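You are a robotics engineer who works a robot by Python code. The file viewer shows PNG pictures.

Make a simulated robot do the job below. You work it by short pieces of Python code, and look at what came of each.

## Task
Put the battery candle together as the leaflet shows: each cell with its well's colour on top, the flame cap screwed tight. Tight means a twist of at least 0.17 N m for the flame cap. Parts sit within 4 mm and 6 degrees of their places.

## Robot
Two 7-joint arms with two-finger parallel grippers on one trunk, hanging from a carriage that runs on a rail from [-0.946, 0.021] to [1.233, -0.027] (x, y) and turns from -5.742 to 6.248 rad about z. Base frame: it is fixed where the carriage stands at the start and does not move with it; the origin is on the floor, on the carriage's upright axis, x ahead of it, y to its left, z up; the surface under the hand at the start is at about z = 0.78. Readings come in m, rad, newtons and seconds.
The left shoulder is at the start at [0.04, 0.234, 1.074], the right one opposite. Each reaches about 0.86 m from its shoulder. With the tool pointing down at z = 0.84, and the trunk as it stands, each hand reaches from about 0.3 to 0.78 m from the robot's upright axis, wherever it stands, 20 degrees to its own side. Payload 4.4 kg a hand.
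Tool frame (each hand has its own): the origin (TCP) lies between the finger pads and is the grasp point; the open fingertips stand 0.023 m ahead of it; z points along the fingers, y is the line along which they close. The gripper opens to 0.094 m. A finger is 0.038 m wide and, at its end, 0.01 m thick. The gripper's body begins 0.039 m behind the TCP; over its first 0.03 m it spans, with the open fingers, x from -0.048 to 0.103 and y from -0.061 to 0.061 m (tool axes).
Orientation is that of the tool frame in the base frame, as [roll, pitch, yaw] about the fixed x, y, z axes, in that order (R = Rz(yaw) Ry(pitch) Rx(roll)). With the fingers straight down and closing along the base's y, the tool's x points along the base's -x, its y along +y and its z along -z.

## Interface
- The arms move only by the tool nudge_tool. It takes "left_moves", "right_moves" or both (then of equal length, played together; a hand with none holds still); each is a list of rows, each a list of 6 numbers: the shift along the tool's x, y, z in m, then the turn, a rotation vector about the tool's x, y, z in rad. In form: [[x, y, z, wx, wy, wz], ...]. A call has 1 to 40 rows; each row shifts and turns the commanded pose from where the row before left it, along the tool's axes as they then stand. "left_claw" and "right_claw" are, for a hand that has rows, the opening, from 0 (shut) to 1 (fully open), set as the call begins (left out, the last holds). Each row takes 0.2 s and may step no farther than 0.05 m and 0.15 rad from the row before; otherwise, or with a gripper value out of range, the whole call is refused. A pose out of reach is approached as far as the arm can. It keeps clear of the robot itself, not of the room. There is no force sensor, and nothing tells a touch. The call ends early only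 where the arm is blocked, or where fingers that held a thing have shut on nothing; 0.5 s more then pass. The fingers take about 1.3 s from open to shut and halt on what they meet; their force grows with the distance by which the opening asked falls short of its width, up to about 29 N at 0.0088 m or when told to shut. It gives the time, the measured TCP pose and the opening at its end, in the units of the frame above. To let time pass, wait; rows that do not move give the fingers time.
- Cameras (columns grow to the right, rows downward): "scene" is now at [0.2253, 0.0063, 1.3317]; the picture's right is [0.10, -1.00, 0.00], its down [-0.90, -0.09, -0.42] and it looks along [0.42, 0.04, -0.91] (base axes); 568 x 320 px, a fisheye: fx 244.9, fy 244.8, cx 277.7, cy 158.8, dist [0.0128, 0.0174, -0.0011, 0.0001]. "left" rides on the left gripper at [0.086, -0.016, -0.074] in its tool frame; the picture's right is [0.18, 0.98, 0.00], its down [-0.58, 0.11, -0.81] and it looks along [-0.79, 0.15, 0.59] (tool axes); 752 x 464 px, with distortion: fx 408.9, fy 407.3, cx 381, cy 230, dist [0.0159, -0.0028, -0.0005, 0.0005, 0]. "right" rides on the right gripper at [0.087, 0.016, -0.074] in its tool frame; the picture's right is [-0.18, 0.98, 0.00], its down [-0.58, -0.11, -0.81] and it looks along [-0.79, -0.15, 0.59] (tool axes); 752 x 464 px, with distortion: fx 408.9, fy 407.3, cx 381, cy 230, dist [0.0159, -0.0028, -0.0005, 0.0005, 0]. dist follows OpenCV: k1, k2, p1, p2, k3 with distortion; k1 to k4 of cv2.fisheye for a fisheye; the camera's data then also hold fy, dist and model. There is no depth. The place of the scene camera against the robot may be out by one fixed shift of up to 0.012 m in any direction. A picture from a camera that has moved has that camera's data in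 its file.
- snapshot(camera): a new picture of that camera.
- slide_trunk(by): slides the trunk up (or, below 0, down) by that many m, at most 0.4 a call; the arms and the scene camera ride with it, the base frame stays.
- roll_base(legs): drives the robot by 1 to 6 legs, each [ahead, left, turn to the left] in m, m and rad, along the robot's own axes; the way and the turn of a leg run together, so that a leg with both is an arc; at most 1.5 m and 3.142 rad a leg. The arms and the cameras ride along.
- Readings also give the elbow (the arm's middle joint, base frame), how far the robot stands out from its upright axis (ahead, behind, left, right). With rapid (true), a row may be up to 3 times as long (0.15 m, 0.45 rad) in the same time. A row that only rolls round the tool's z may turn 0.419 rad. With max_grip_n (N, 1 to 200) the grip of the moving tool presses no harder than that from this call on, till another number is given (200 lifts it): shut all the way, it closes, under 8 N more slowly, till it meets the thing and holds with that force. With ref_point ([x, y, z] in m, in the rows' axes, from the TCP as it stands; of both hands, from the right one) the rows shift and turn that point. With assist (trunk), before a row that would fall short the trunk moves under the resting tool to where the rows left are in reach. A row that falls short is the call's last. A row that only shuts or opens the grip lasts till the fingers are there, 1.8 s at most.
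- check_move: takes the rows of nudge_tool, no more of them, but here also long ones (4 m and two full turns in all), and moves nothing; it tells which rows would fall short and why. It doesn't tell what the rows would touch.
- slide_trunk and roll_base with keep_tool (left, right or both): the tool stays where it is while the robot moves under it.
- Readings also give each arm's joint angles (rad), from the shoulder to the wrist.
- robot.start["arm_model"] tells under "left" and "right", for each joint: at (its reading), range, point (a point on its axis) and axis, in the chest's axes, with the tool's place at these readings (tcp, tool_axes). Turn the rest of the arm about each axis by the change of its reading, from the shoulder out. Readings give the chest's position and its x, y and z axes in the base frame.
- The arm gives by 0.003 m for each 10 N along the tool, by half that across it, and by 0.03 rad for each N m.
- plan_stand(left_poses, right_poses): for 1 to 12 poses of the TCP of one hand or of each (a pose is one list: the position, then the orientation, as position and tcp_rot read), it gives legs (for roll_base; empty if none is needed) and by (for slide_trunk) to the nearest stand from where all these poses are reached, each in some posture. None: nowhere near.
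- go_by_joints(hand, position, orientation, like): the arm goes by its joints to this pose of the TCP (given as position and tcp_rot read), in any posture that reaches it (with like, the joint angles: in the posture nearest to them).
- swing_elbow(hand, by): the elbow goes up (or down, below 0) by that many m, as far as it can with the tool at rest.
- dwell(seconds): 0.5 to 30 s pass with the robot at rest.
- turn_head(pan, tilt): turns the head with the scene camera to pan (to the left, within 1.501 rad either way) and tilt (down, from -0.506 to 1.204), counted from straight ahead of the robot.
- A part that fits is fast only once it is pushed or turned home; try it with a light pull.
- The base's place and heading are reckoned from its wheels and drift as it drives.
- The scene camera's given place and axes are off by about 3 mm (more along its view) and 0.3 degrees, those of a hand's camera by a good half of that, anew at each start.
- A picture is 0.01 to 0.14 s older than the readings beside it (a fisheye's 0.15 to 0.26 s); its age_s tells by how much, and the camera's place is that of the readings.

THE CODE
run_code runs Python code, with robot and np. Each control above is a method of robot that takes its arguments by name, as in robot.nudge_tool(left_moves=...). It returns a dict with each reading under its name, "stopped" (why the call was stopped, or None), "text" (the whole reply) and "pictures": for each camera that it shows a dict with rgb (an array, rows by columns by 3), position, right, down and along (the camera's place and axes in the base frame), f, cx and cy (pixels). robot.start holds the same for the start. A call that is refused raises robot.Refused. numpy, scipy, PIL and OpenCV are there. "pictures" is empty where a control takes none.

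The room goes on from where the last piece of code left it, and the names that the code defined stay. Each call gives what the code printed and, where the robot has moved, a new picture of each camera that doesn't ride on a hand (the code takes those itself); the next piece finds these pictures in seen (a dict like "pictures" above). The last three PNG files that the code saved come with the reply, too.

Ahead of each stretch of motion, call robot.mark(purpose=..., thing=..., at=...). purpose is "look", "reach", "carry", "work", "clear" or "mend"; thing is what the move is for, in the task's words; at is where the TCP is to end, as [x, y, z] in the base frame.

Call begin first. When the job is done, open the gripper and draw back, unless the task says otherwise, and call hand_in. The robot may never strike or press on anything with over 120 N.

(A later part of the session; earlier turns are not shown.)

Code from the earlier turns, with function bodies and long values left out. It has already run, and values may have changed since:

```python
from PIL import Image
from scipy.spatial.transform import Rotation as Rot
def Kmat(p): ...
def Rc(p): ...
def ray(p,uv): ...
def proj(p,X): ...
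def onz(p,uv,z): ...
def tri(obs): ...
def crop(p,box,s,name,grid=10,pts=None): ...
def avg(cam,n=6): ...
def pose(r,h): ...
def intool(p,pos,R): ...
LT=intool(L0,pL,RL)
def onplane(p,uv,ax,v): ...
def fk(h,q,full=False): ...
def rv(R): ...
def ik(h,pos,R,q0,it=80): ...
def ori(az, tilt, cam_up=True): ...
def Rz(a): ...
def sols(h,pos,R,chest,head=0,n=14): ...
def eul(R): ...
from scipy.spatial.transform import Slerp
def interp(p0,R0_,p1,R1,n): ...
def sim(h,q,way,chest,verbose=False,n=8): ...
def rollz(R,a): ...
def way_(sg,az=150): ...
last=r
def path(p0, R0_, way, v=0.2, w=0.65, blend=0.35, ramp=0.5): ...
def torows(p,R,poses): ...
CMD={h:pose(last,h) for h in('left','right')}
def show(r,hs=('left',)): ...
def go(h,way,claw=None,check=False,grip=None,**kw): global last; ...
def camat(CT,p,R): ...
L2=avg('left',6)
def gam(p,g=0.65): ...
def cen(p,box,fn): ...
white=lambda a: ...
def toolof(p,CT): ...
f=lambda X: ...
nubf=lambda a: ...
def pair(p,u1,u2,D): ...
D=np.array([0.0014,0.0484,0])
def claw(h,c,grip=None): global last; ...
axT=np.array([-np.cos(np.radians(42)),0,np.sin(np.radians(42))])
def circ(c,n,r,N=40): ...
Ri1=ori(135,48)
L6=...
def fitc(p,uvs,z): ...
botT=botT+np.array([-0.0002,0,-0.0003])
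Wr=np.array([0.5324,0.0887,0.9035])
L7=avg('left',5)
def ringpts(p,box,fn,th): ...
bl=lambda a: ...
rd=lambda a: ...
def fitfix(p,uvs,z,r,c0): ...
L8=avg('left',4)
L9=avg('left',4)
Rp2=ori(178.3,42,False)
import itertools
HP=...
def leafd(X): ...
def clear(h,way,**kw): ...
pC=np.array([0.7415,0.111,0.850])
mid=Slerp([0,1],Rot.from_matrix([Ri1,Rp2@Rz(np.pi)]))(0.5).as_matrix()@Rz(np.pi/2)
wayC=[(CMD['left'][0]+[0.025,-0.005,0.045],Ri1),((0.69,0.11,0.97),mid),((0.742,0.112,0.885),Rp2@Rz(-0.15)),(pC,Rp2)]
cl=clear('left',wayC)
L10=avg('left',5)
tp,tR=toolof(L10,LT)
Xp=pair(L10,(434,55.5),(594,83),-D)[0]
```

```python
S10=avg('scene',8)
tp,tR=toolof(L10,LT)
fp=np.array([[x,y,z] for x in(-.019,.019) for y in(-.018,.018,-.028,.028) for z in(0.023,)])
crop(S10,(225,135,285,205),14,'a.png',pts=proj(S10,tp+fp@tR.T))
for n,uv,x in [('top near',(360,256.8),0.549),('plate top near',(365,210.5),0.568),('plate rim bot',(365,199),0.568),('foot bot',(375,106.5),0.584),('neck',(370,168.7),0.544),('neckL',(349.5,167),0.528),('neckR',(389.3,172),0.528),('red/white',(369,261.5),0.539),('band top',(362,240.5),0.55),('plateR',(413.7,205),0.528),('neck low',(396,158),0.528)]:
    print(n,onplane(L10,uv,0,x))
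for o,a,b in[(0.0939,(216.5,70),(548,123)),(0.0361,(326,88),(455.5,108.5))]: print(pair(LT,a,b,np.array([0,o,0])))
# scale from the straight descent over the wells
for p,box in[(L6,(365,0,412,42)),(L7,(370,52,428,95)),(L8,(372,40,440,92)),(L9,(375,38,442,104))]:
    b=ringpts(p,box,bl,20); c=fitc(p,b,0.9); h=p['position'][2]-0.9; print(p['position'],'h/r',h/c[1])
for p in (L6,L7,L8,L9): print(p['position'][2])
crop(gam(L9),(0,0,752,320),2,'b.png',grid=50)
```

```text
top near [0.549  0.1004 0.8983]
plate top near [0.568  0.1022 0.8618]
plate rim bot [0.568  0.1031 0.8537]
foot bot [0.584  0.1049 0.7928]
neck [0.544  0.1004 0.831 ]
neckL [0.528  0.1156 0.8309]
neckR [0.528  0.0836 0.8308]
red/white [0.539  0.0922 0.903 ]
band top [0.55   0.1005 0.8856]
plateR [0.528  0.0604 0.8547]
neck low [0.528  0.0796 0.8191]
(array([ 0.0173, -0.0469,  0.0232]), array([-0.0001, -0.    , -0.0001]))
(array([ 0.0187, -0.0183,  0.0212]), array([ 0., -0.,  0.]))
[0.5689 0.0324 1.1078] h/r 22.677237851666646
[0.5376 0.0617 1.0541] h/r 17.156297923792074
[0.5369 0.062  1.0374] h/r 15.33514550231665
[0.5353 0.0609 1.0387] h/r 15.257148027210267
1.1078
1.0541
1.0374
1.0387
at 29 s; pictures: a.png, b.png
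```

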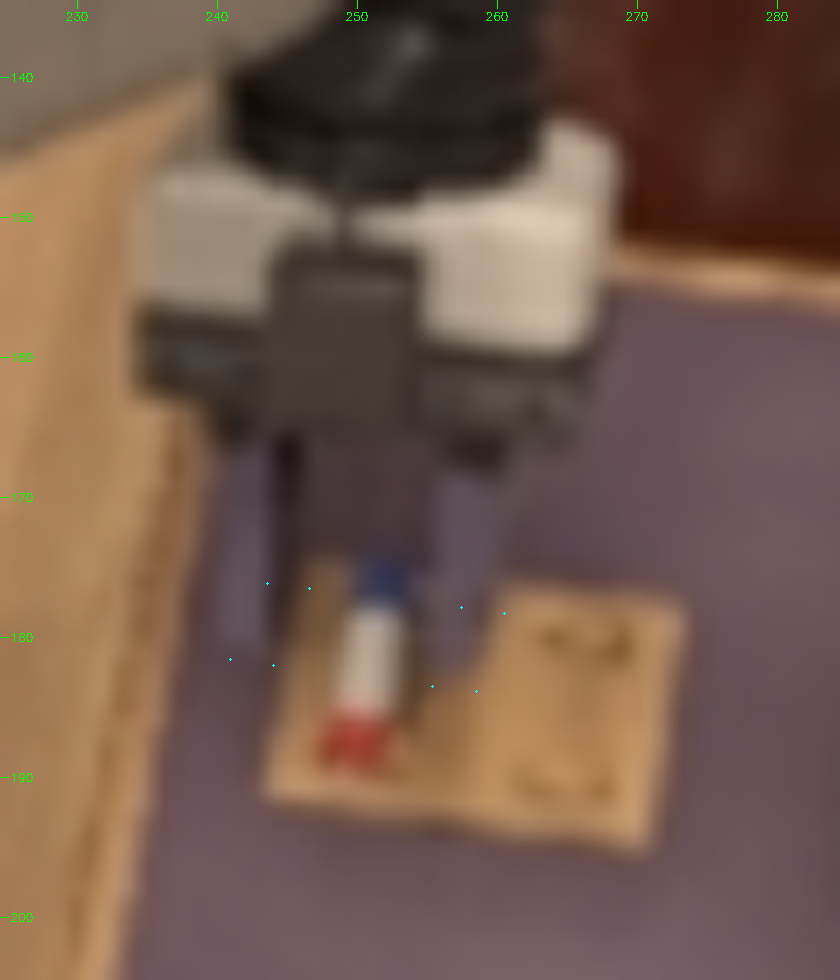

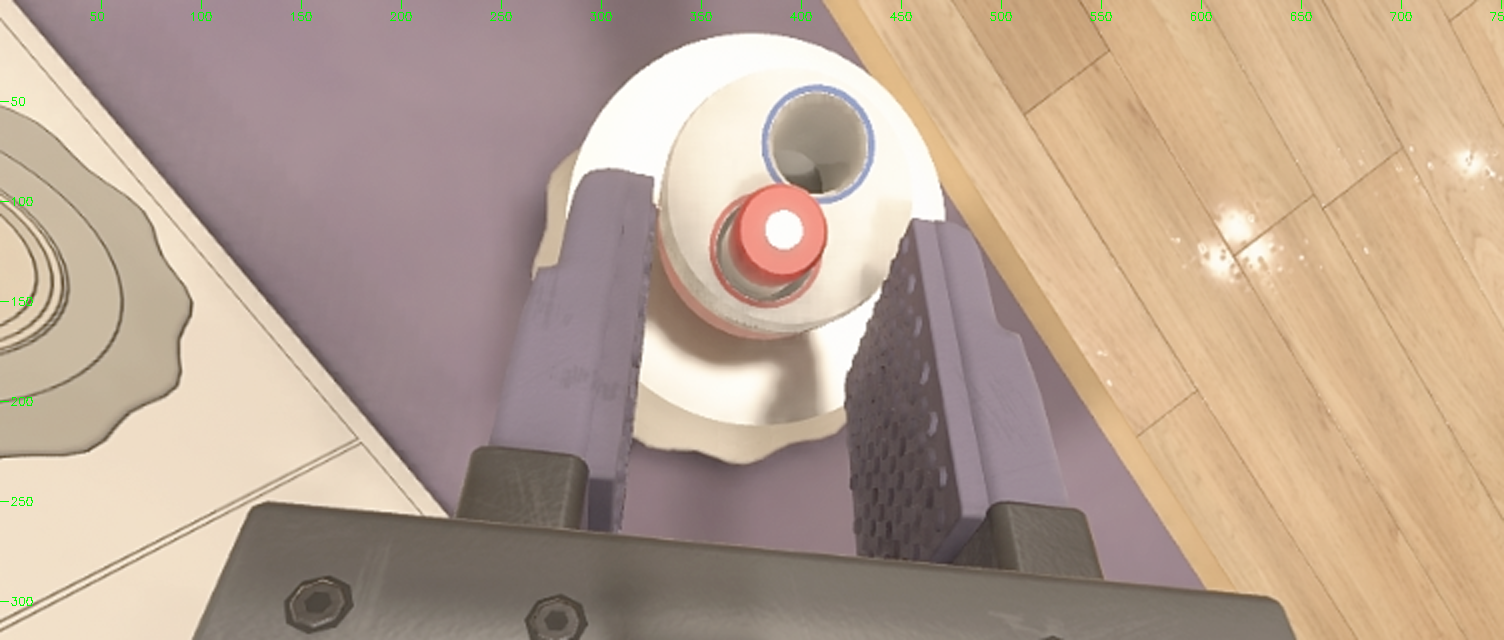

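```python
p0=CMD['left'][0]
go('left',[(p0+[-0.0115,0.0004,-0.008],Rp2),(p0+[-0.0135,0.0004,-0.0176],Rp2)],v=0.04,blend=0.1)
L11=avg('left',4); crop(gam(L11),(280,40,660,250),4,'a.png')
```

```text
t 30.4 stopped None chest [0.2467, -0.0053, 1.3053]
left [0.7297 0.1108 0.8337] err mm [ 1.7 -0.6  1.3] rot err [-0.0012 -0.      0.0007] open 0.0359 q [1.052, 0.202, -1.695, 0.84, 1.765, -1.663, -2.534] elb [0.6064, 0.2729, 1.1143]
at 30 s; pictures: scene, a.png
```

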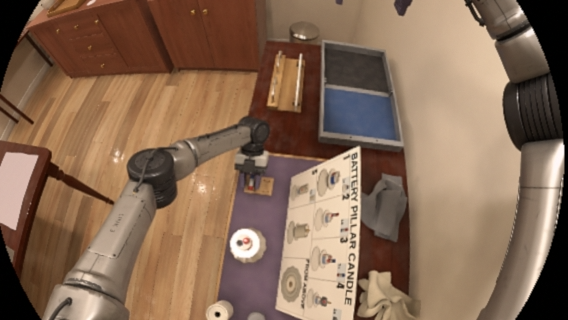

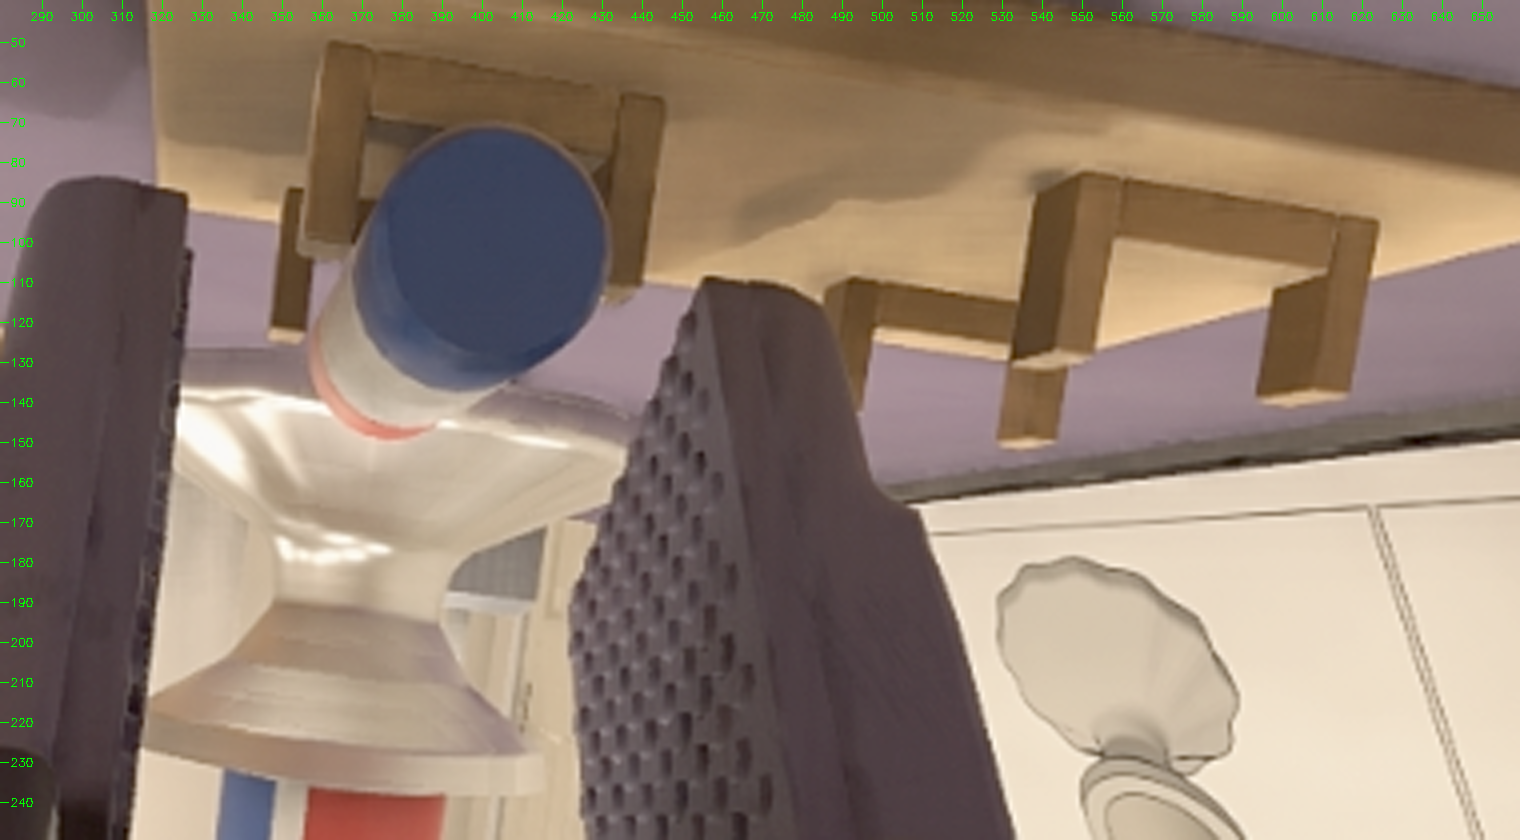

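```python
claw('left',0,22)
Ri2=ori(-66,48)
Wb=np.array([0.5240,0.1068,0.9015])
pD=Wb+[0,0,0.012]-Ri2@botT; print(pD)
p0=CMD['left'][0]; sl=Slerp([0,1],Rot.from_matrix([Rp2,Ri2]))
wayD=[(p0+[0,0,0.06],Rp2),((0.62,0.16,0.975),sl(0.5).as_matrix()),(pD+[-0.004,0.01,0.03],Ri2),(pD,Ri2)]
print(clear('left',wayD)); c=go('left',wayD,check=True,v=0.13,blend=0.25)
print(sim('left',np.array(last['left_joint angles']),wayD,np.array(last['chest position']),True))
if 0.008<last['left_opening']<0.0155 and 'every row' in c['text']:
    robot.mark(purpose='carry',thing='second cell, blue end up, to the blue well',at=(pD-[0,0,0.022]).tolist())
    go('left',wayD,v=0.13,blend=0.25)
    L12=avg('left',5); Image.fromarray(L12['rgb']).save('a.png')
    crop(L12,(290,20,490,190),6,'b.png',pts=proj(L12,np.r_[circ(Wb,(0,0,1),0.009)]))
```

```text
t 32.0 stopped None chest [0.2467, -0.0052, 1.3053]
left [0.7297 0.1108 0.8336] err mm [ 1.7 -0.6  1.2] rot err [-0.0012 -0.      0.0007] open 0.0129 q [1.051, 0.201, -1.695, 0.84, 1.765, -1.662, -2.534] elb [0.6064, 0.2729, 1.1143]
[0.515  0.1285 0.9461]
0.061
21 every row is in reach
[0.728  0.1114 0.8924] [ 1.16  0.3  -1.74  1.07  1.86 -1.67 -2.4 ] 0.33 0.0 [0.62 0.31 1.15]
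[0.62  0.16  0.975] [ 1.19  0.88 -1.67  2.15  1.3  -1.19 -2.44] 0.36 0.0 [0.53 0.5  1.2 ]
[0.511  0.1385 0.9761] [ 1.    1.13 -1.94  2.5   0.12 -0.58 -2.38] 0.01 0.0 [0.44 0.56 1.19]
[0.515  0.1285 0.9461] [ 0.95  1.06 -1.96  2.42  0.02 -0.56 -2.31] 0.09 0.0 [0.45 0.54 1.18]
(np.float64(0.01), np.float64(0.0))
time: 33.7
left_position: [0.709, 0.1189, 0.9074]
left_tcp_rot: [3.053, 0.605, -0.167]
left_opening: 0.0
left_joint angles: [1.154, 0.424, -1.662, 1.339, 1.74, -1.604, -2.372]
left_elbow: [0.6087, 0.3576, 1.1583]
right_position: [0.8574, -0.1123, 1.384]
right_tcp_rot: [3.141, -0.001, 3.141]
right_opening: 0.094
right_joint angles: [1.868, 0.286, -1.354, 1.075, -1.45, 1.967, -2.299]
right_elbow: [0.6382, -0.318, 1.4203]
left joints allow a turn about the tool's z of: [0.524, -5.585]
trunk travel left (down, up): [-0.52, 0.25]
robot x, y, heading: [0.2467, -0.005, -0.001]
stands out: [0.666, 0.094, 0.434, 0.39]
chest position: [0.2473, -0.0062, 1.3033]
chest axes: [[1.0, 0.0001, -0.0001], [-0.0001, 1.0, 0.0001], [0.0001, -0.0001, 1.0]]
head pan, tilt: [0.096, 1.136]
stopped in row 6 (left hand): the held thing left the tool; the commanded pose is now the measured one
t 33.7 stopped stopped in row 6 (left hand): the held thing left the tool; the commanded pose is now the measured one chest [0.2473, -0.0062, 1.3033]
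left [0.709  0.1189 0.9074] err mm [0. 0. 0.] rot err [0. 0. 0.] open 0.0 q [1.154, 0.424, -1.662, 1.339, 1.74, -1.604, -2.372] elb [0.6087, 0.3576, 1.1583]
at 34 s; pictures: scene, a.png, b.png
```

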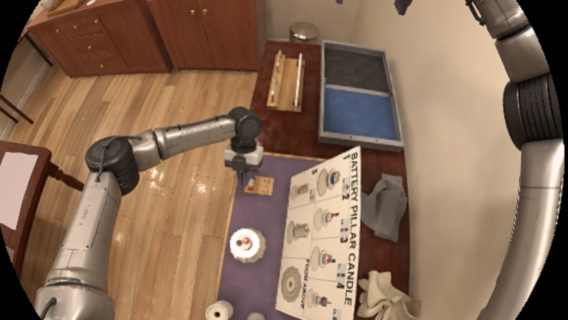

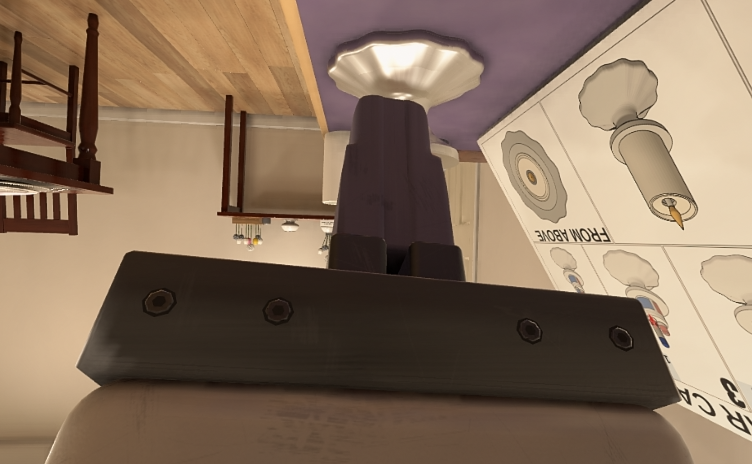

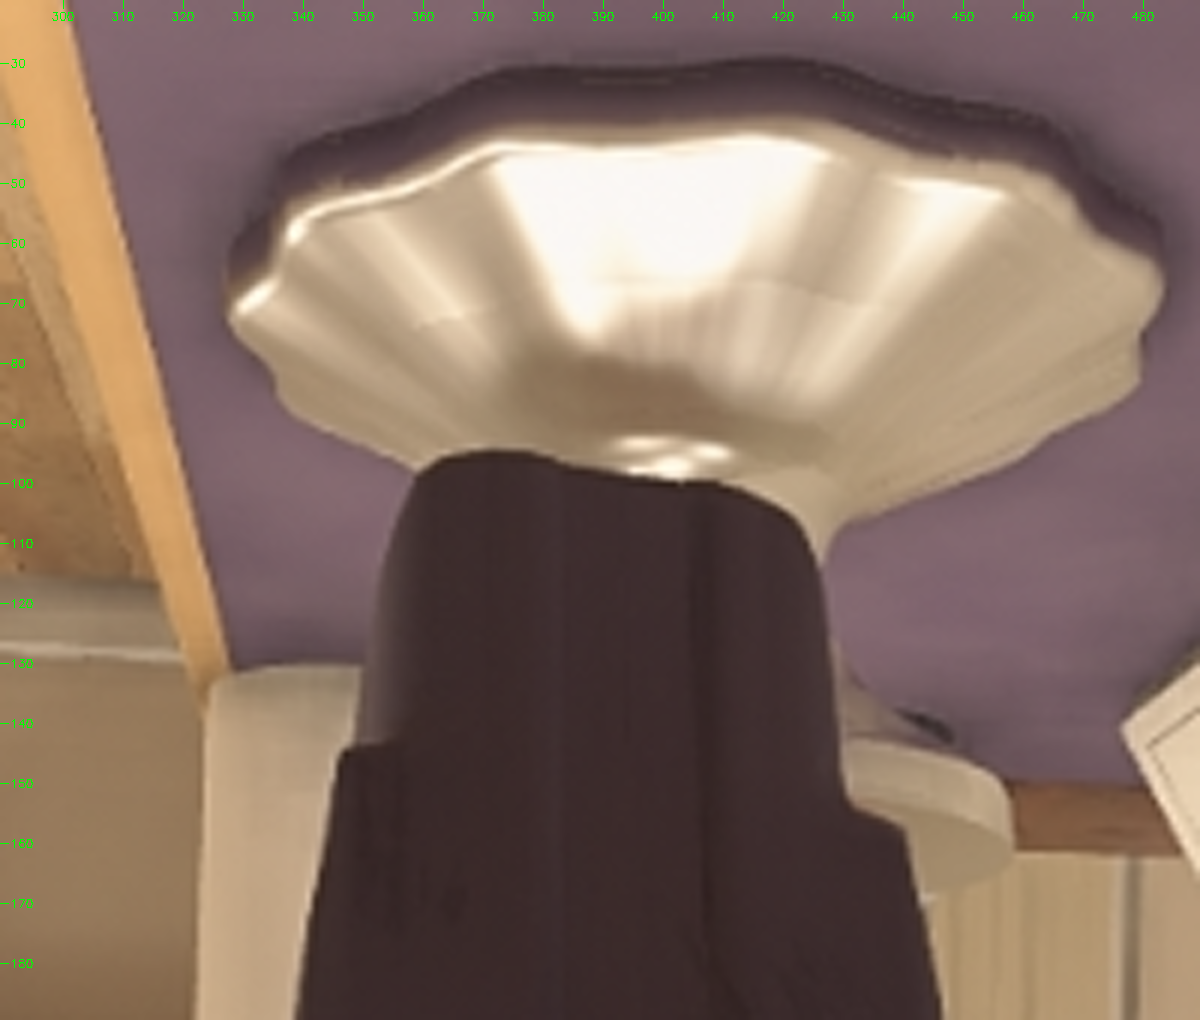

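```python
S12=avg('scene',10); crop(S12,(225,150,285,210),14,'a.png'); crop(S10,(225,150,285,210),14,'b.png')
R12=avg('right',3); Image.fromarray(R12['rgb']).save('c.png')
```

```text
at 34 s; pictures: a.png, b.png, c.png
```

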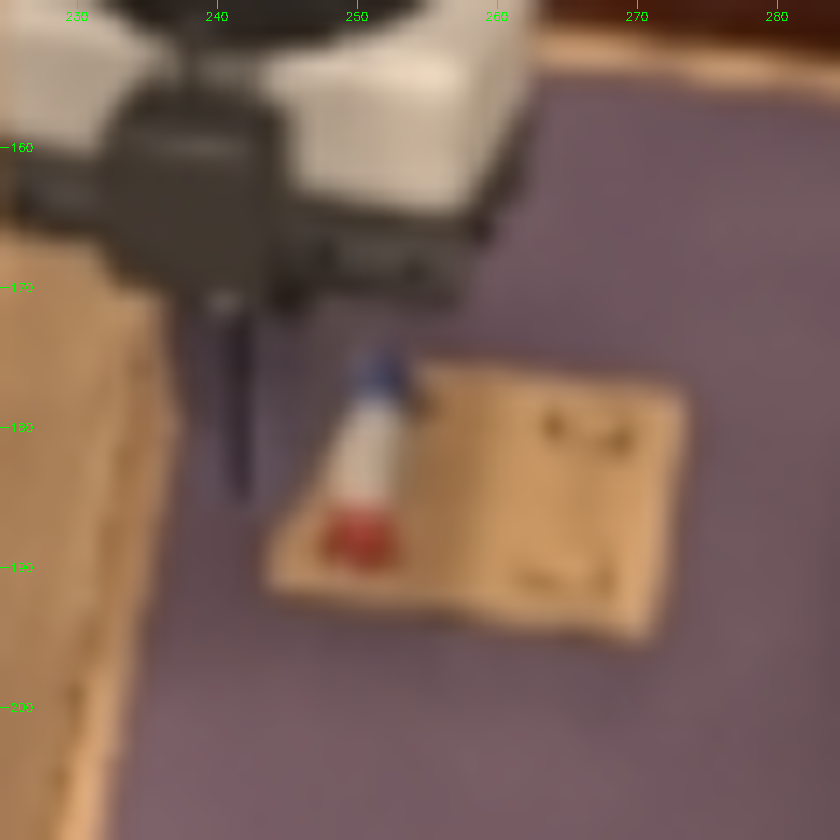

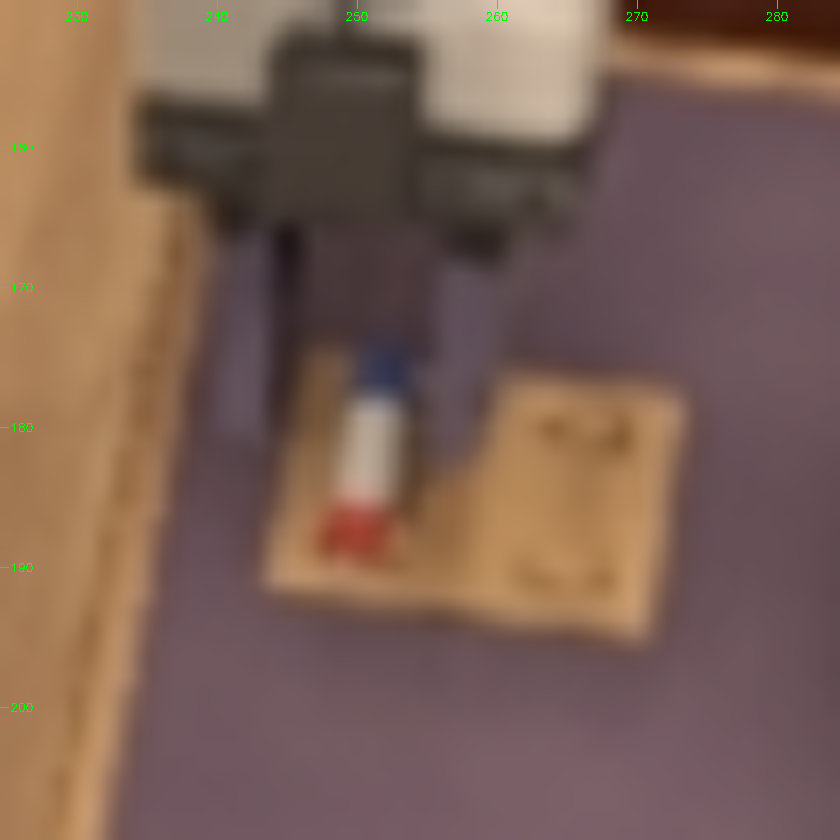

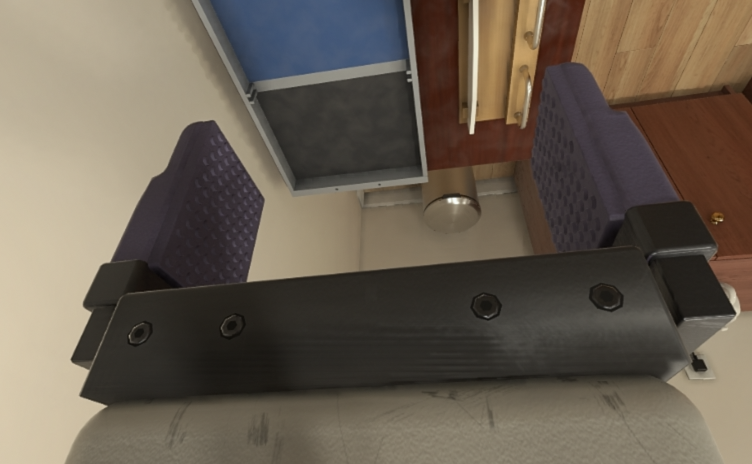

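```python
pG=np.array([0.7272,0.1125,0.8306])
robot.mark(purpose='mend',thing='second cell',at=pG.tolist())
print(toolof(L12,LT)[0],CMD['left'][0])
go('left',[(pG+[0,0,0.05],Rp2),(pG+[0,0,0.005],Rp2)],claw=0.38,v=0.06,w=0.35,blend=0.2)
L13=avg('left',4); crop(gam(L13),(280,40,660,250),4,'a.png')
```

```text
[0.7106 0.1209 0.9086] [0.709  0.1189 0.9074]
t 36.1 stopped None chest [0.2474, -0.0064, 1.3033]
left [0.7287 0.1116 0.8379] err mm [ 1.5 -0.9  2.3] rot err [-0.0027  0.      0.0011] open 0.0361 q [1.051, 0.223, -1.674, 0.881, 1.751, -1.67, -2.512] elb [0.6083, 0.282, 1.1169]
at 36 s; pictures: scene, a.png
```

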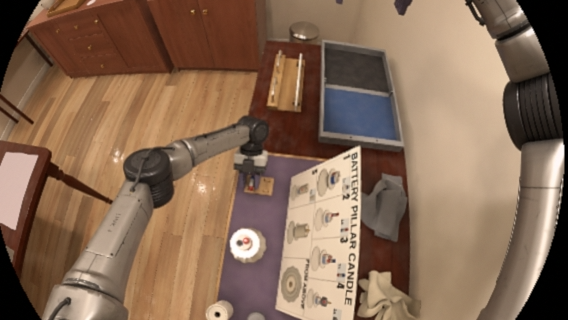

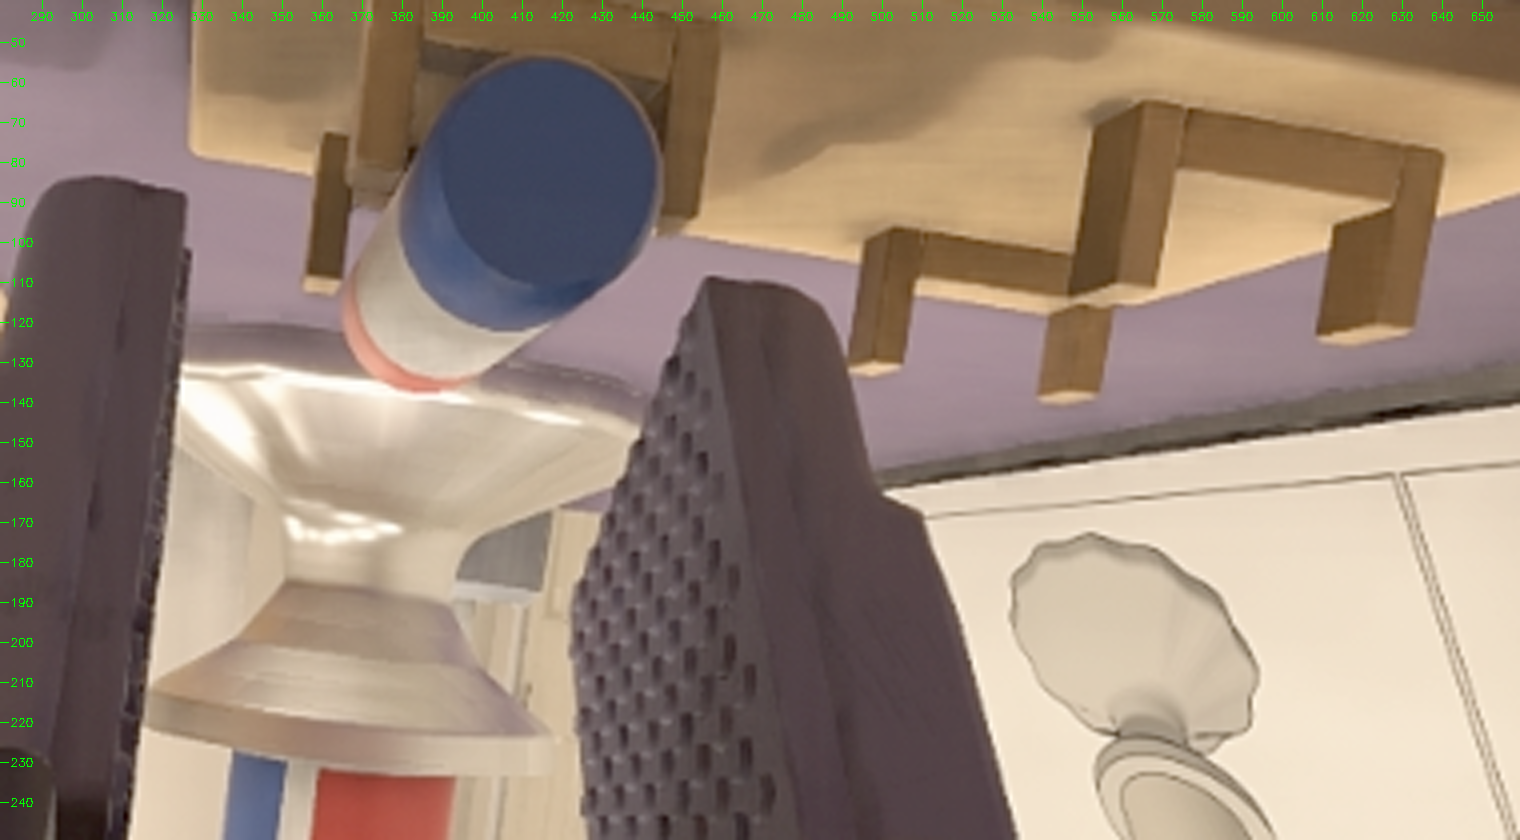

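```python
def rel(p,a,b):
    X,_=pair(p,a,b,-D); tp,tR=toolof(p,LT); return (X-tp)*1000
r11=rel(L11,(440.3,111),(617,137.5)); r13=rel(L13,(453.7,93.7),(632.5,122.3)); print(r11,r13)
want=r11+[0.8,-0.9,2.0]; d=(r13-want)/1000; print(d)
go('left',[(CMD['left'][0]+d,Rp2)],v=0.03)
L14=avg('left',4); crop(gam(L14),(280,40,660,250),4,'a.png')
```

```text
[ 11.8628 -10.7085 -24.2732] [ 13.5979 -13.0907 -28.4125]
[ 0.0009 -0.0015 -0.0061]
t 37.2 stopped None chest [0.2475, -0.0063, 1.3033]
left [0.729  0.1102 0.8311] err mm [ 0.9 -0.8  1.6] rot err [-0.0027  0.      0.0011] open 0.0361 q [1.04, 0.206, -1.674, 0.845, 1.744, -1.667, -2.531] elb [0.6078, 0.2762, 1.1115]
at 37 s; pictures: scene, a.png
```

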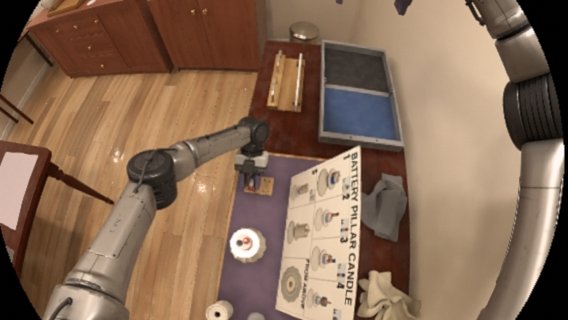

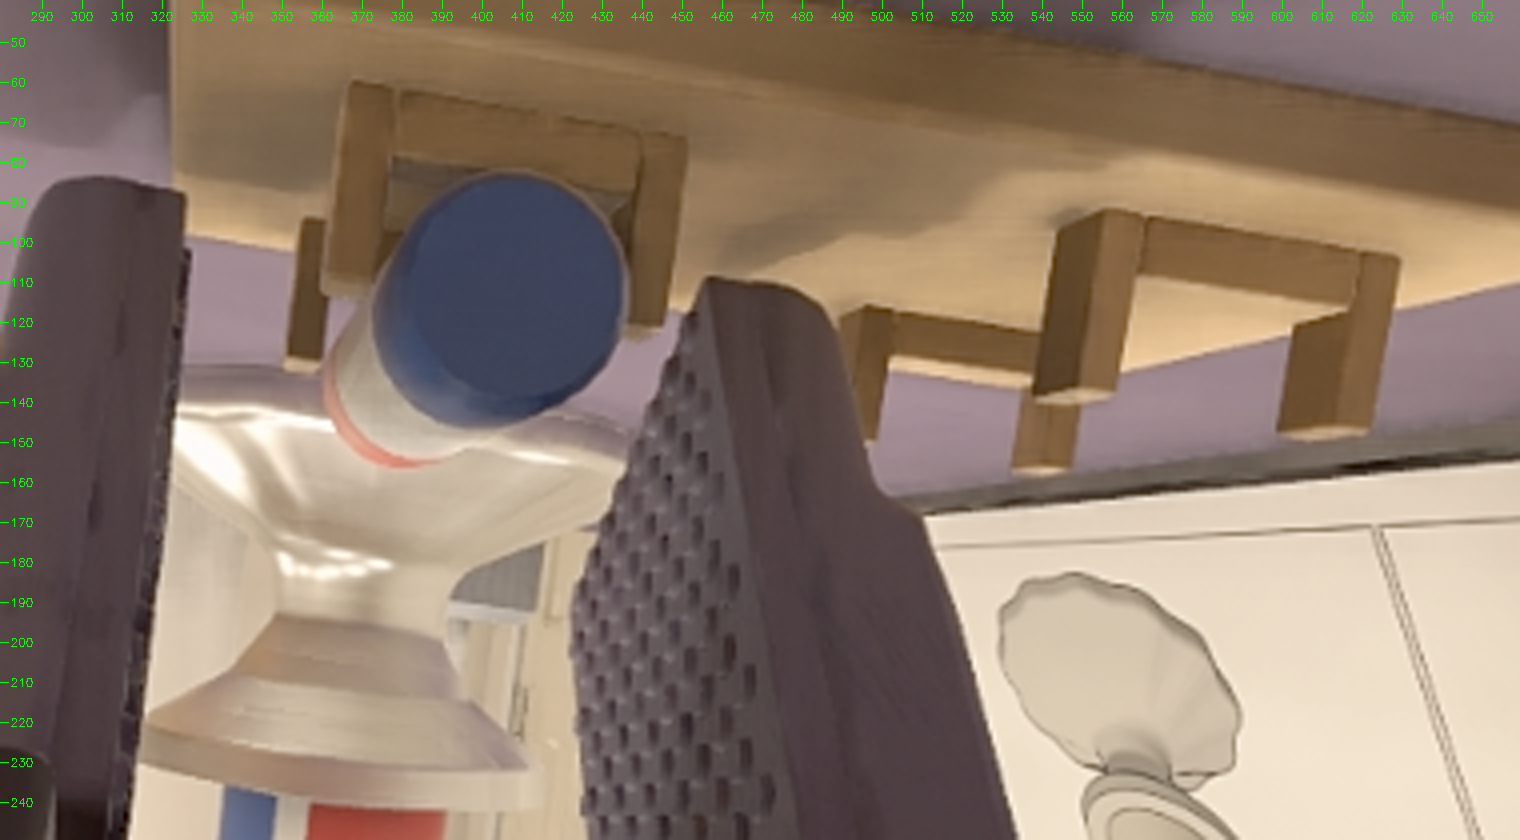

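```python
claw('left',0,22)
L15=avg('left',4); crop(gam(L15),(300,50,500,200),6,'a.png')
if 0.008<last['left_opening']<0.0155:
    robot.mark(purpose='carry',thing='second cell, blue end up, to the blue well',at=(pD-[0,0,0.022]).tolist())
    go('left',[(CMD['left'][0]+[-0.003,0,0.04],Rp2)],v=0.06)
    L16=avg('left',4); crop(gam(L16),(300,50,500,200),6,'b.png')
```

```text
t 38.4 stopped None chest [0.2473, -0.0062, 1.3033]
left [0.7291 0.1104 0.8315] err mm [ 1.  -0.6  2. ] rot err [-0.0012 -0.     -0.0003] open 0.0132 q [1.04, 0.206, -1.672, 0.845, 1.744, -1.667, -2.531] elb [0.6078, 0.2762, 1.1115]
t 40.0 stopped None chest [0.2474, -0.0064, 1.3034]
left [0.7254 0.1115 0.8692] err mm [ 0.3  0.5 -0.3] rot err [-0.0027  0.      0.0011] open 0.0131 q [1.101, 0.283, -1.679, 1.026, 1.789, -1.682, -2.426] elb [0.6128, 0.3055, 1.1347]
at 40 s; pictures: scene, a.png, b.png
```

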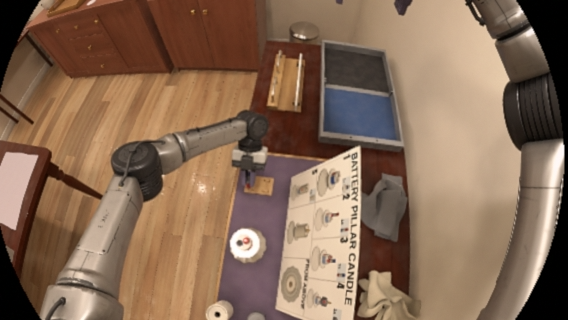

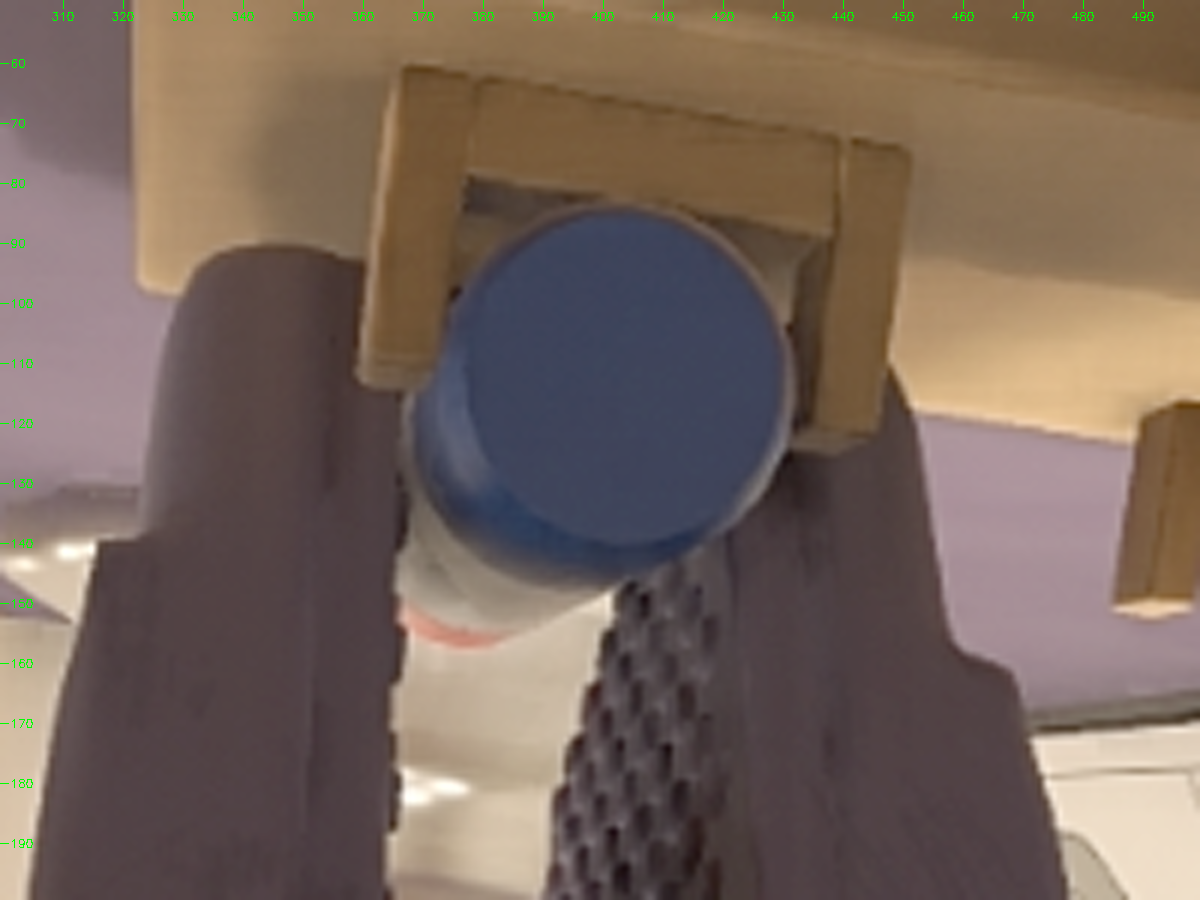

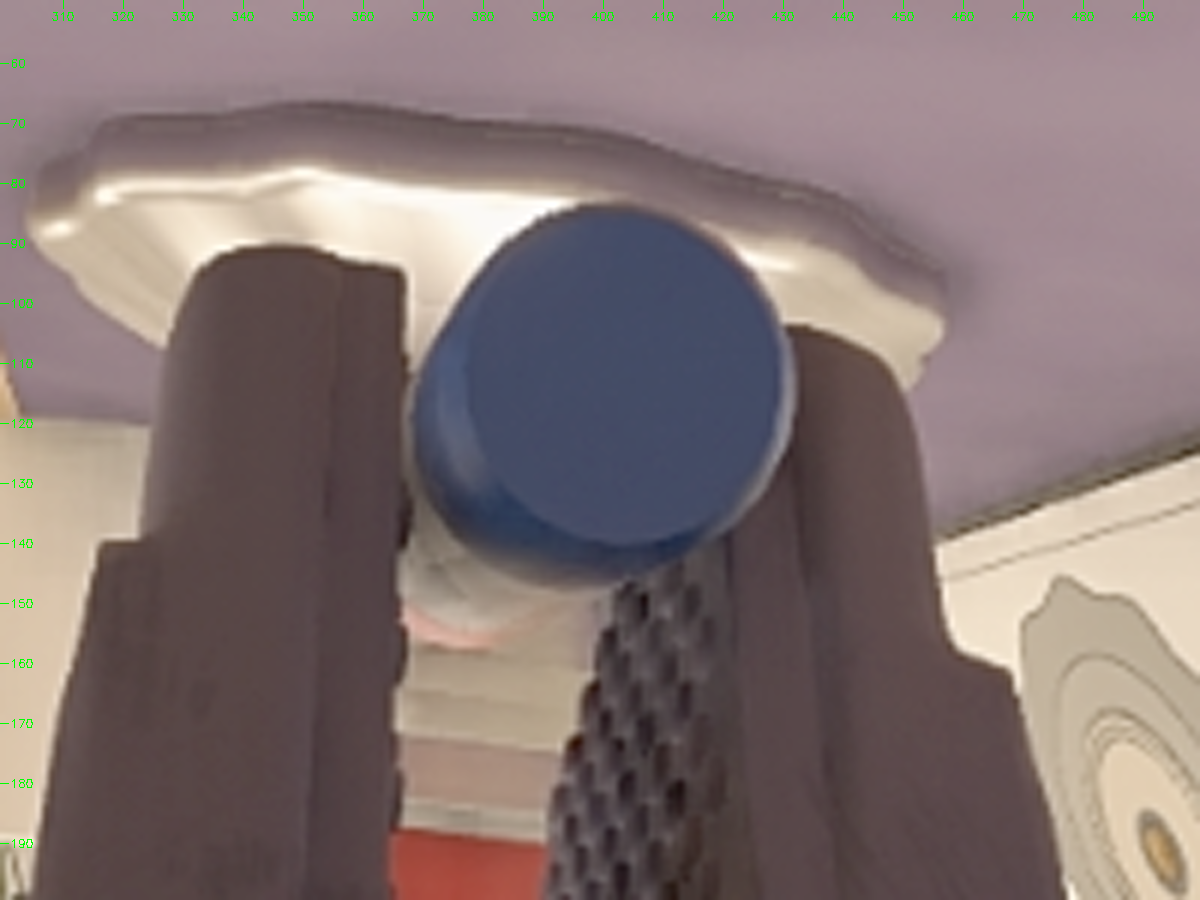

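```python
top2=LT['position']+0.0985*ray(LT,(404.3,112)); bot2=top2+0.048*axT; print(top2,bot2,proj(LT,bot2))
pD=Wb+[0,0,0.010]-Ri2@bot2; print(pD)
p0=CMD['left'][0]
wayD=[(p0+[-0.03,0.012,0.05],sl(0.15).as_matrix()),((0.62,0.15,0.97),sl(0.55).as_matrix()),(pD+[0,0.003,0.025],Ri2),(pD,Ri2)]
c=go('left',wayD,check=True,v=0.11,w=0.55,blend=0.25)
if 'every row' in c['text']:
    go('left',wayD,v=0.11,w=0.55,blend=0.25)
    L17=avg('left',5); Image.fromarray(L17['rgb']).save('a.png')
    crop(L17,(290,20,490,190),6,'b.png',pts=proj(L17,np.r_[circ(Wb,(0,0,1),0.009)]))
```

```text
[0.0279 0.0003 0.0038] [-0.0078  0.0003  0.036 ] [377.5847 136.4378]
[0.5156 0.1266 0.9413]
21 every row is in reach
t 44.5 stopped None chest [0.2468, -0.0048, 1.3043]
left [0.5157 0.1272 0.9407] err mm [ 0.1  0.6 -0.6] rot err [-0.0028  0.0007 -0.    ] open 0.0131 q [0.695, 1.082, -1.662, 2.41, 0.201, -0.576, -2.56] elb [0.4164, 0.5454, 1.1473]
at 45 s; pictures: scene, a.png, b.png
```

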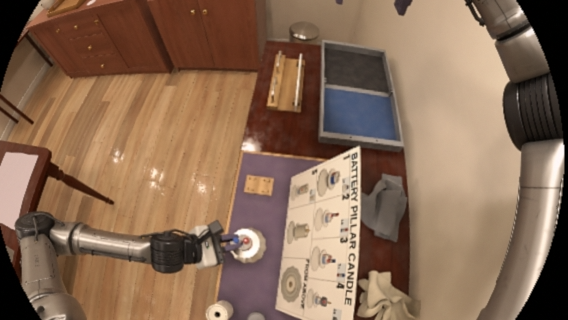

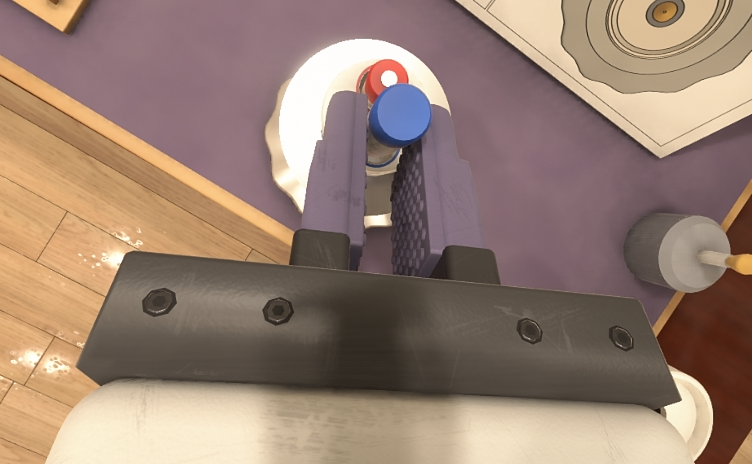

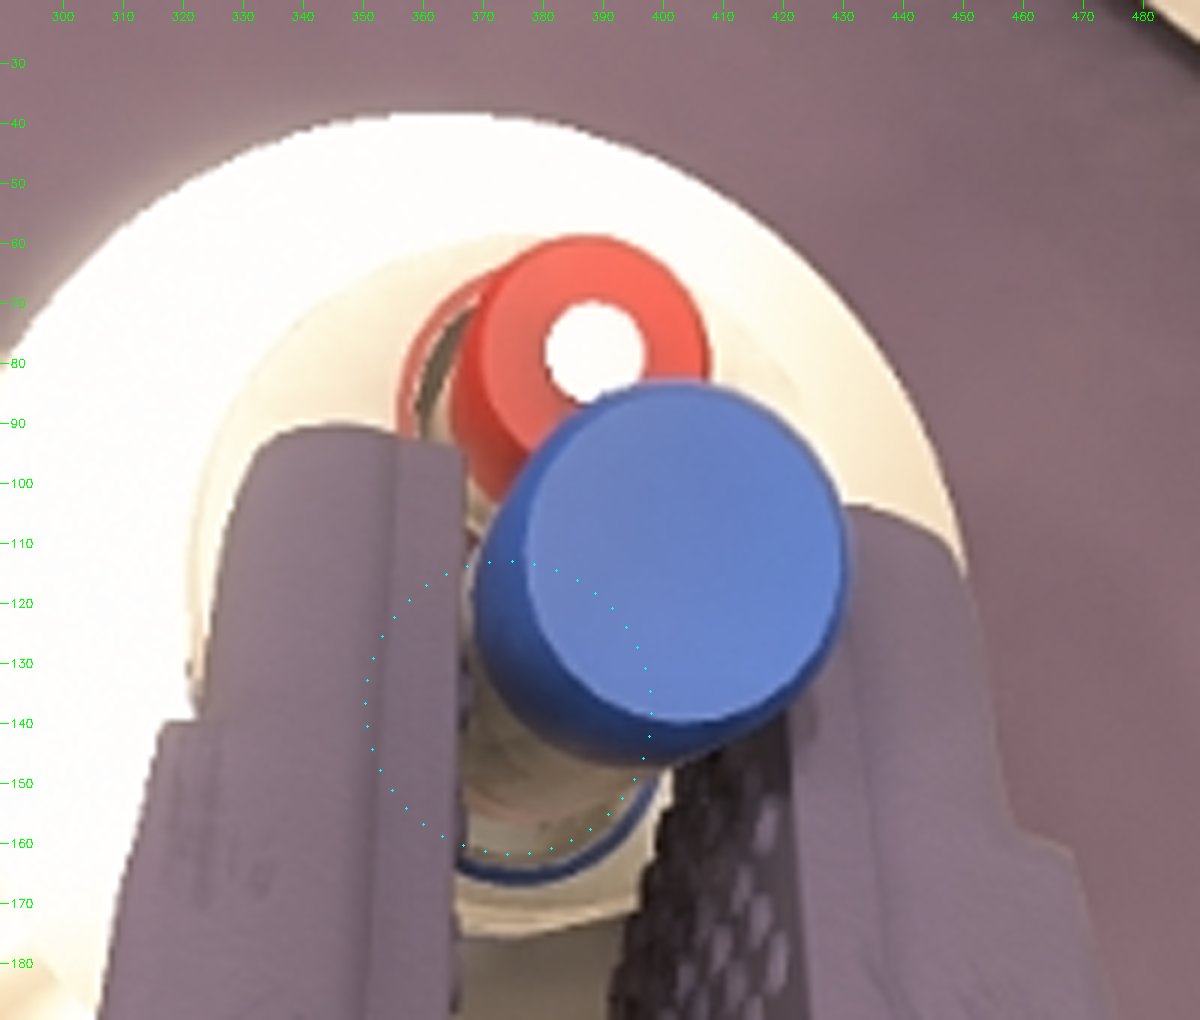

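```python
b17=ringpts(L17,(365,148,401,169),bl,3); print(len(b17))
r17=ringpts(L17,(354,64,372,92),rd,-10); r17=r17[np.hypot(r17[:,0]-380,(r17[:,1]-88)*0.96)>21.5]
tp,tR=toolof(L17,LT)
cb=LT['position']+np.linalg.norm(bot2-LT['position'])*ray(LT,(377,139))
print(proj(LT,circ(cb,axT,0.0067)).max(0))
for z in(0.897,0.9,0.903):
    rr=0.00905-(z-0.9)*0.055
    B=fitfix(L17,b17,z,rr,Wb);Rr=fitfix(L17,r17,z,rr,Wr); print(z,B,Rr,np.linalg.norm(B-Rr),(B-tp-tR@cb)*1000)
crop(L17,(600,180,752,320),7,'a.png')
```

```text
97
[396.0219 158.503 ]
0.897 [0.5226 0.107  0.897 ] [0.531  0.0892 0.897 ] 0.019730310883485265 [ -0.9712  -1.5915 -16.1763]
0.9 [0.5227 0.1075 0.9   ] [0.531 0.09  0.9  ] 0.019347422538679073 [ -0.8069  -1.1238 -13.1763]
0.903 [0.5229 0.108  0.903 ] [0.531  0.0908 0.903 ] 0.01896454438605558 [ -0.6425  -0.656  -10.1763]
at 45 s; pictures: a.png
```

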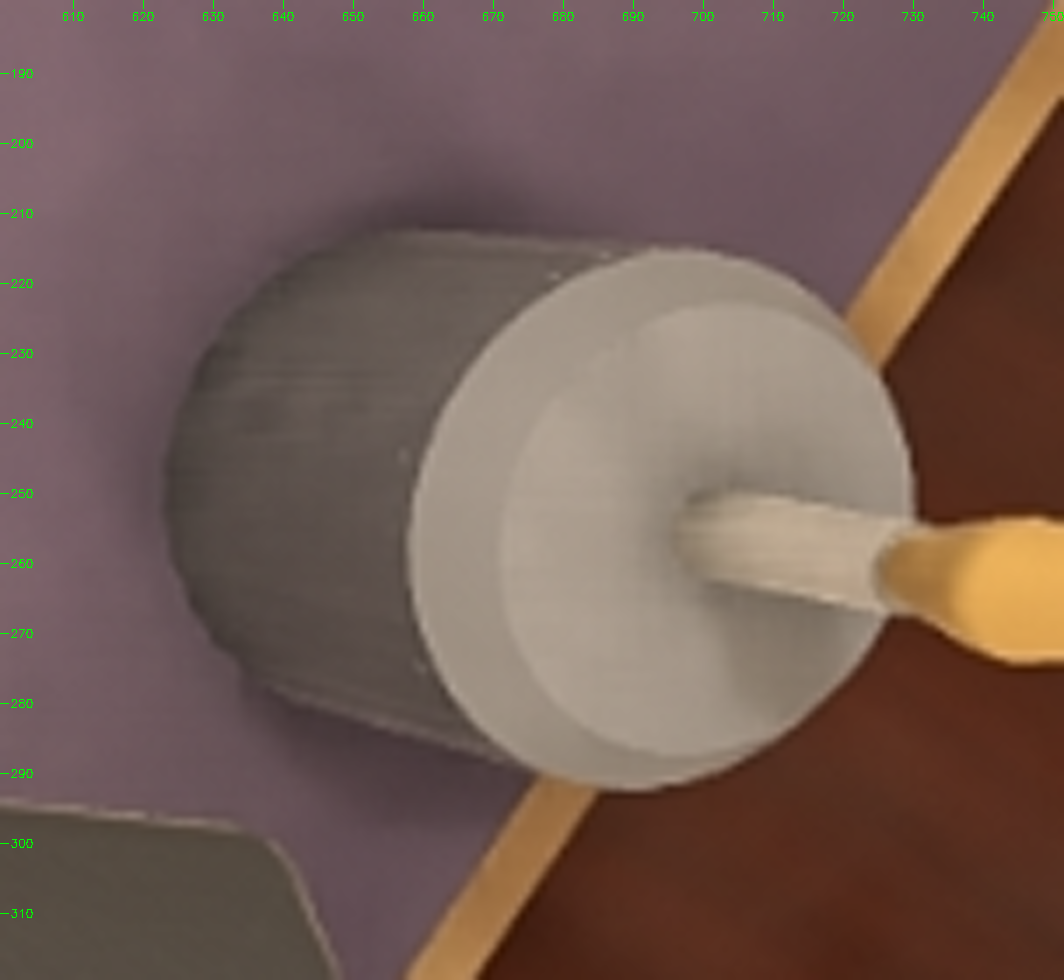

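```python
p0=CMD['left'][0]+[-0.0009,-0.0007,0]
go('left',[(p0+[0,0,-0.004],Ri2),(p0+[0,0,-0.0188],Ri2)],v=0.022,blend=0.05)
L18=avg('left',4); crop(L18,(290,20,490,190),6,'a.png')
```

```text
t 46.1 stopped None chest [0.2469, -0.0048, 1.3043]
left [0.5152 0.1259 0.9218] err mm [ 0.5 -0.  -0.7] rot err [-0.0037  0.0003  0.003 ] open 0.0131 q [0.658, 1.061, -1.66, 2.363, 0.161, -0.55, -2.552] elb [0.413, 0.5409, 1.139]
at 46 s; pictures: scene, a.png
```

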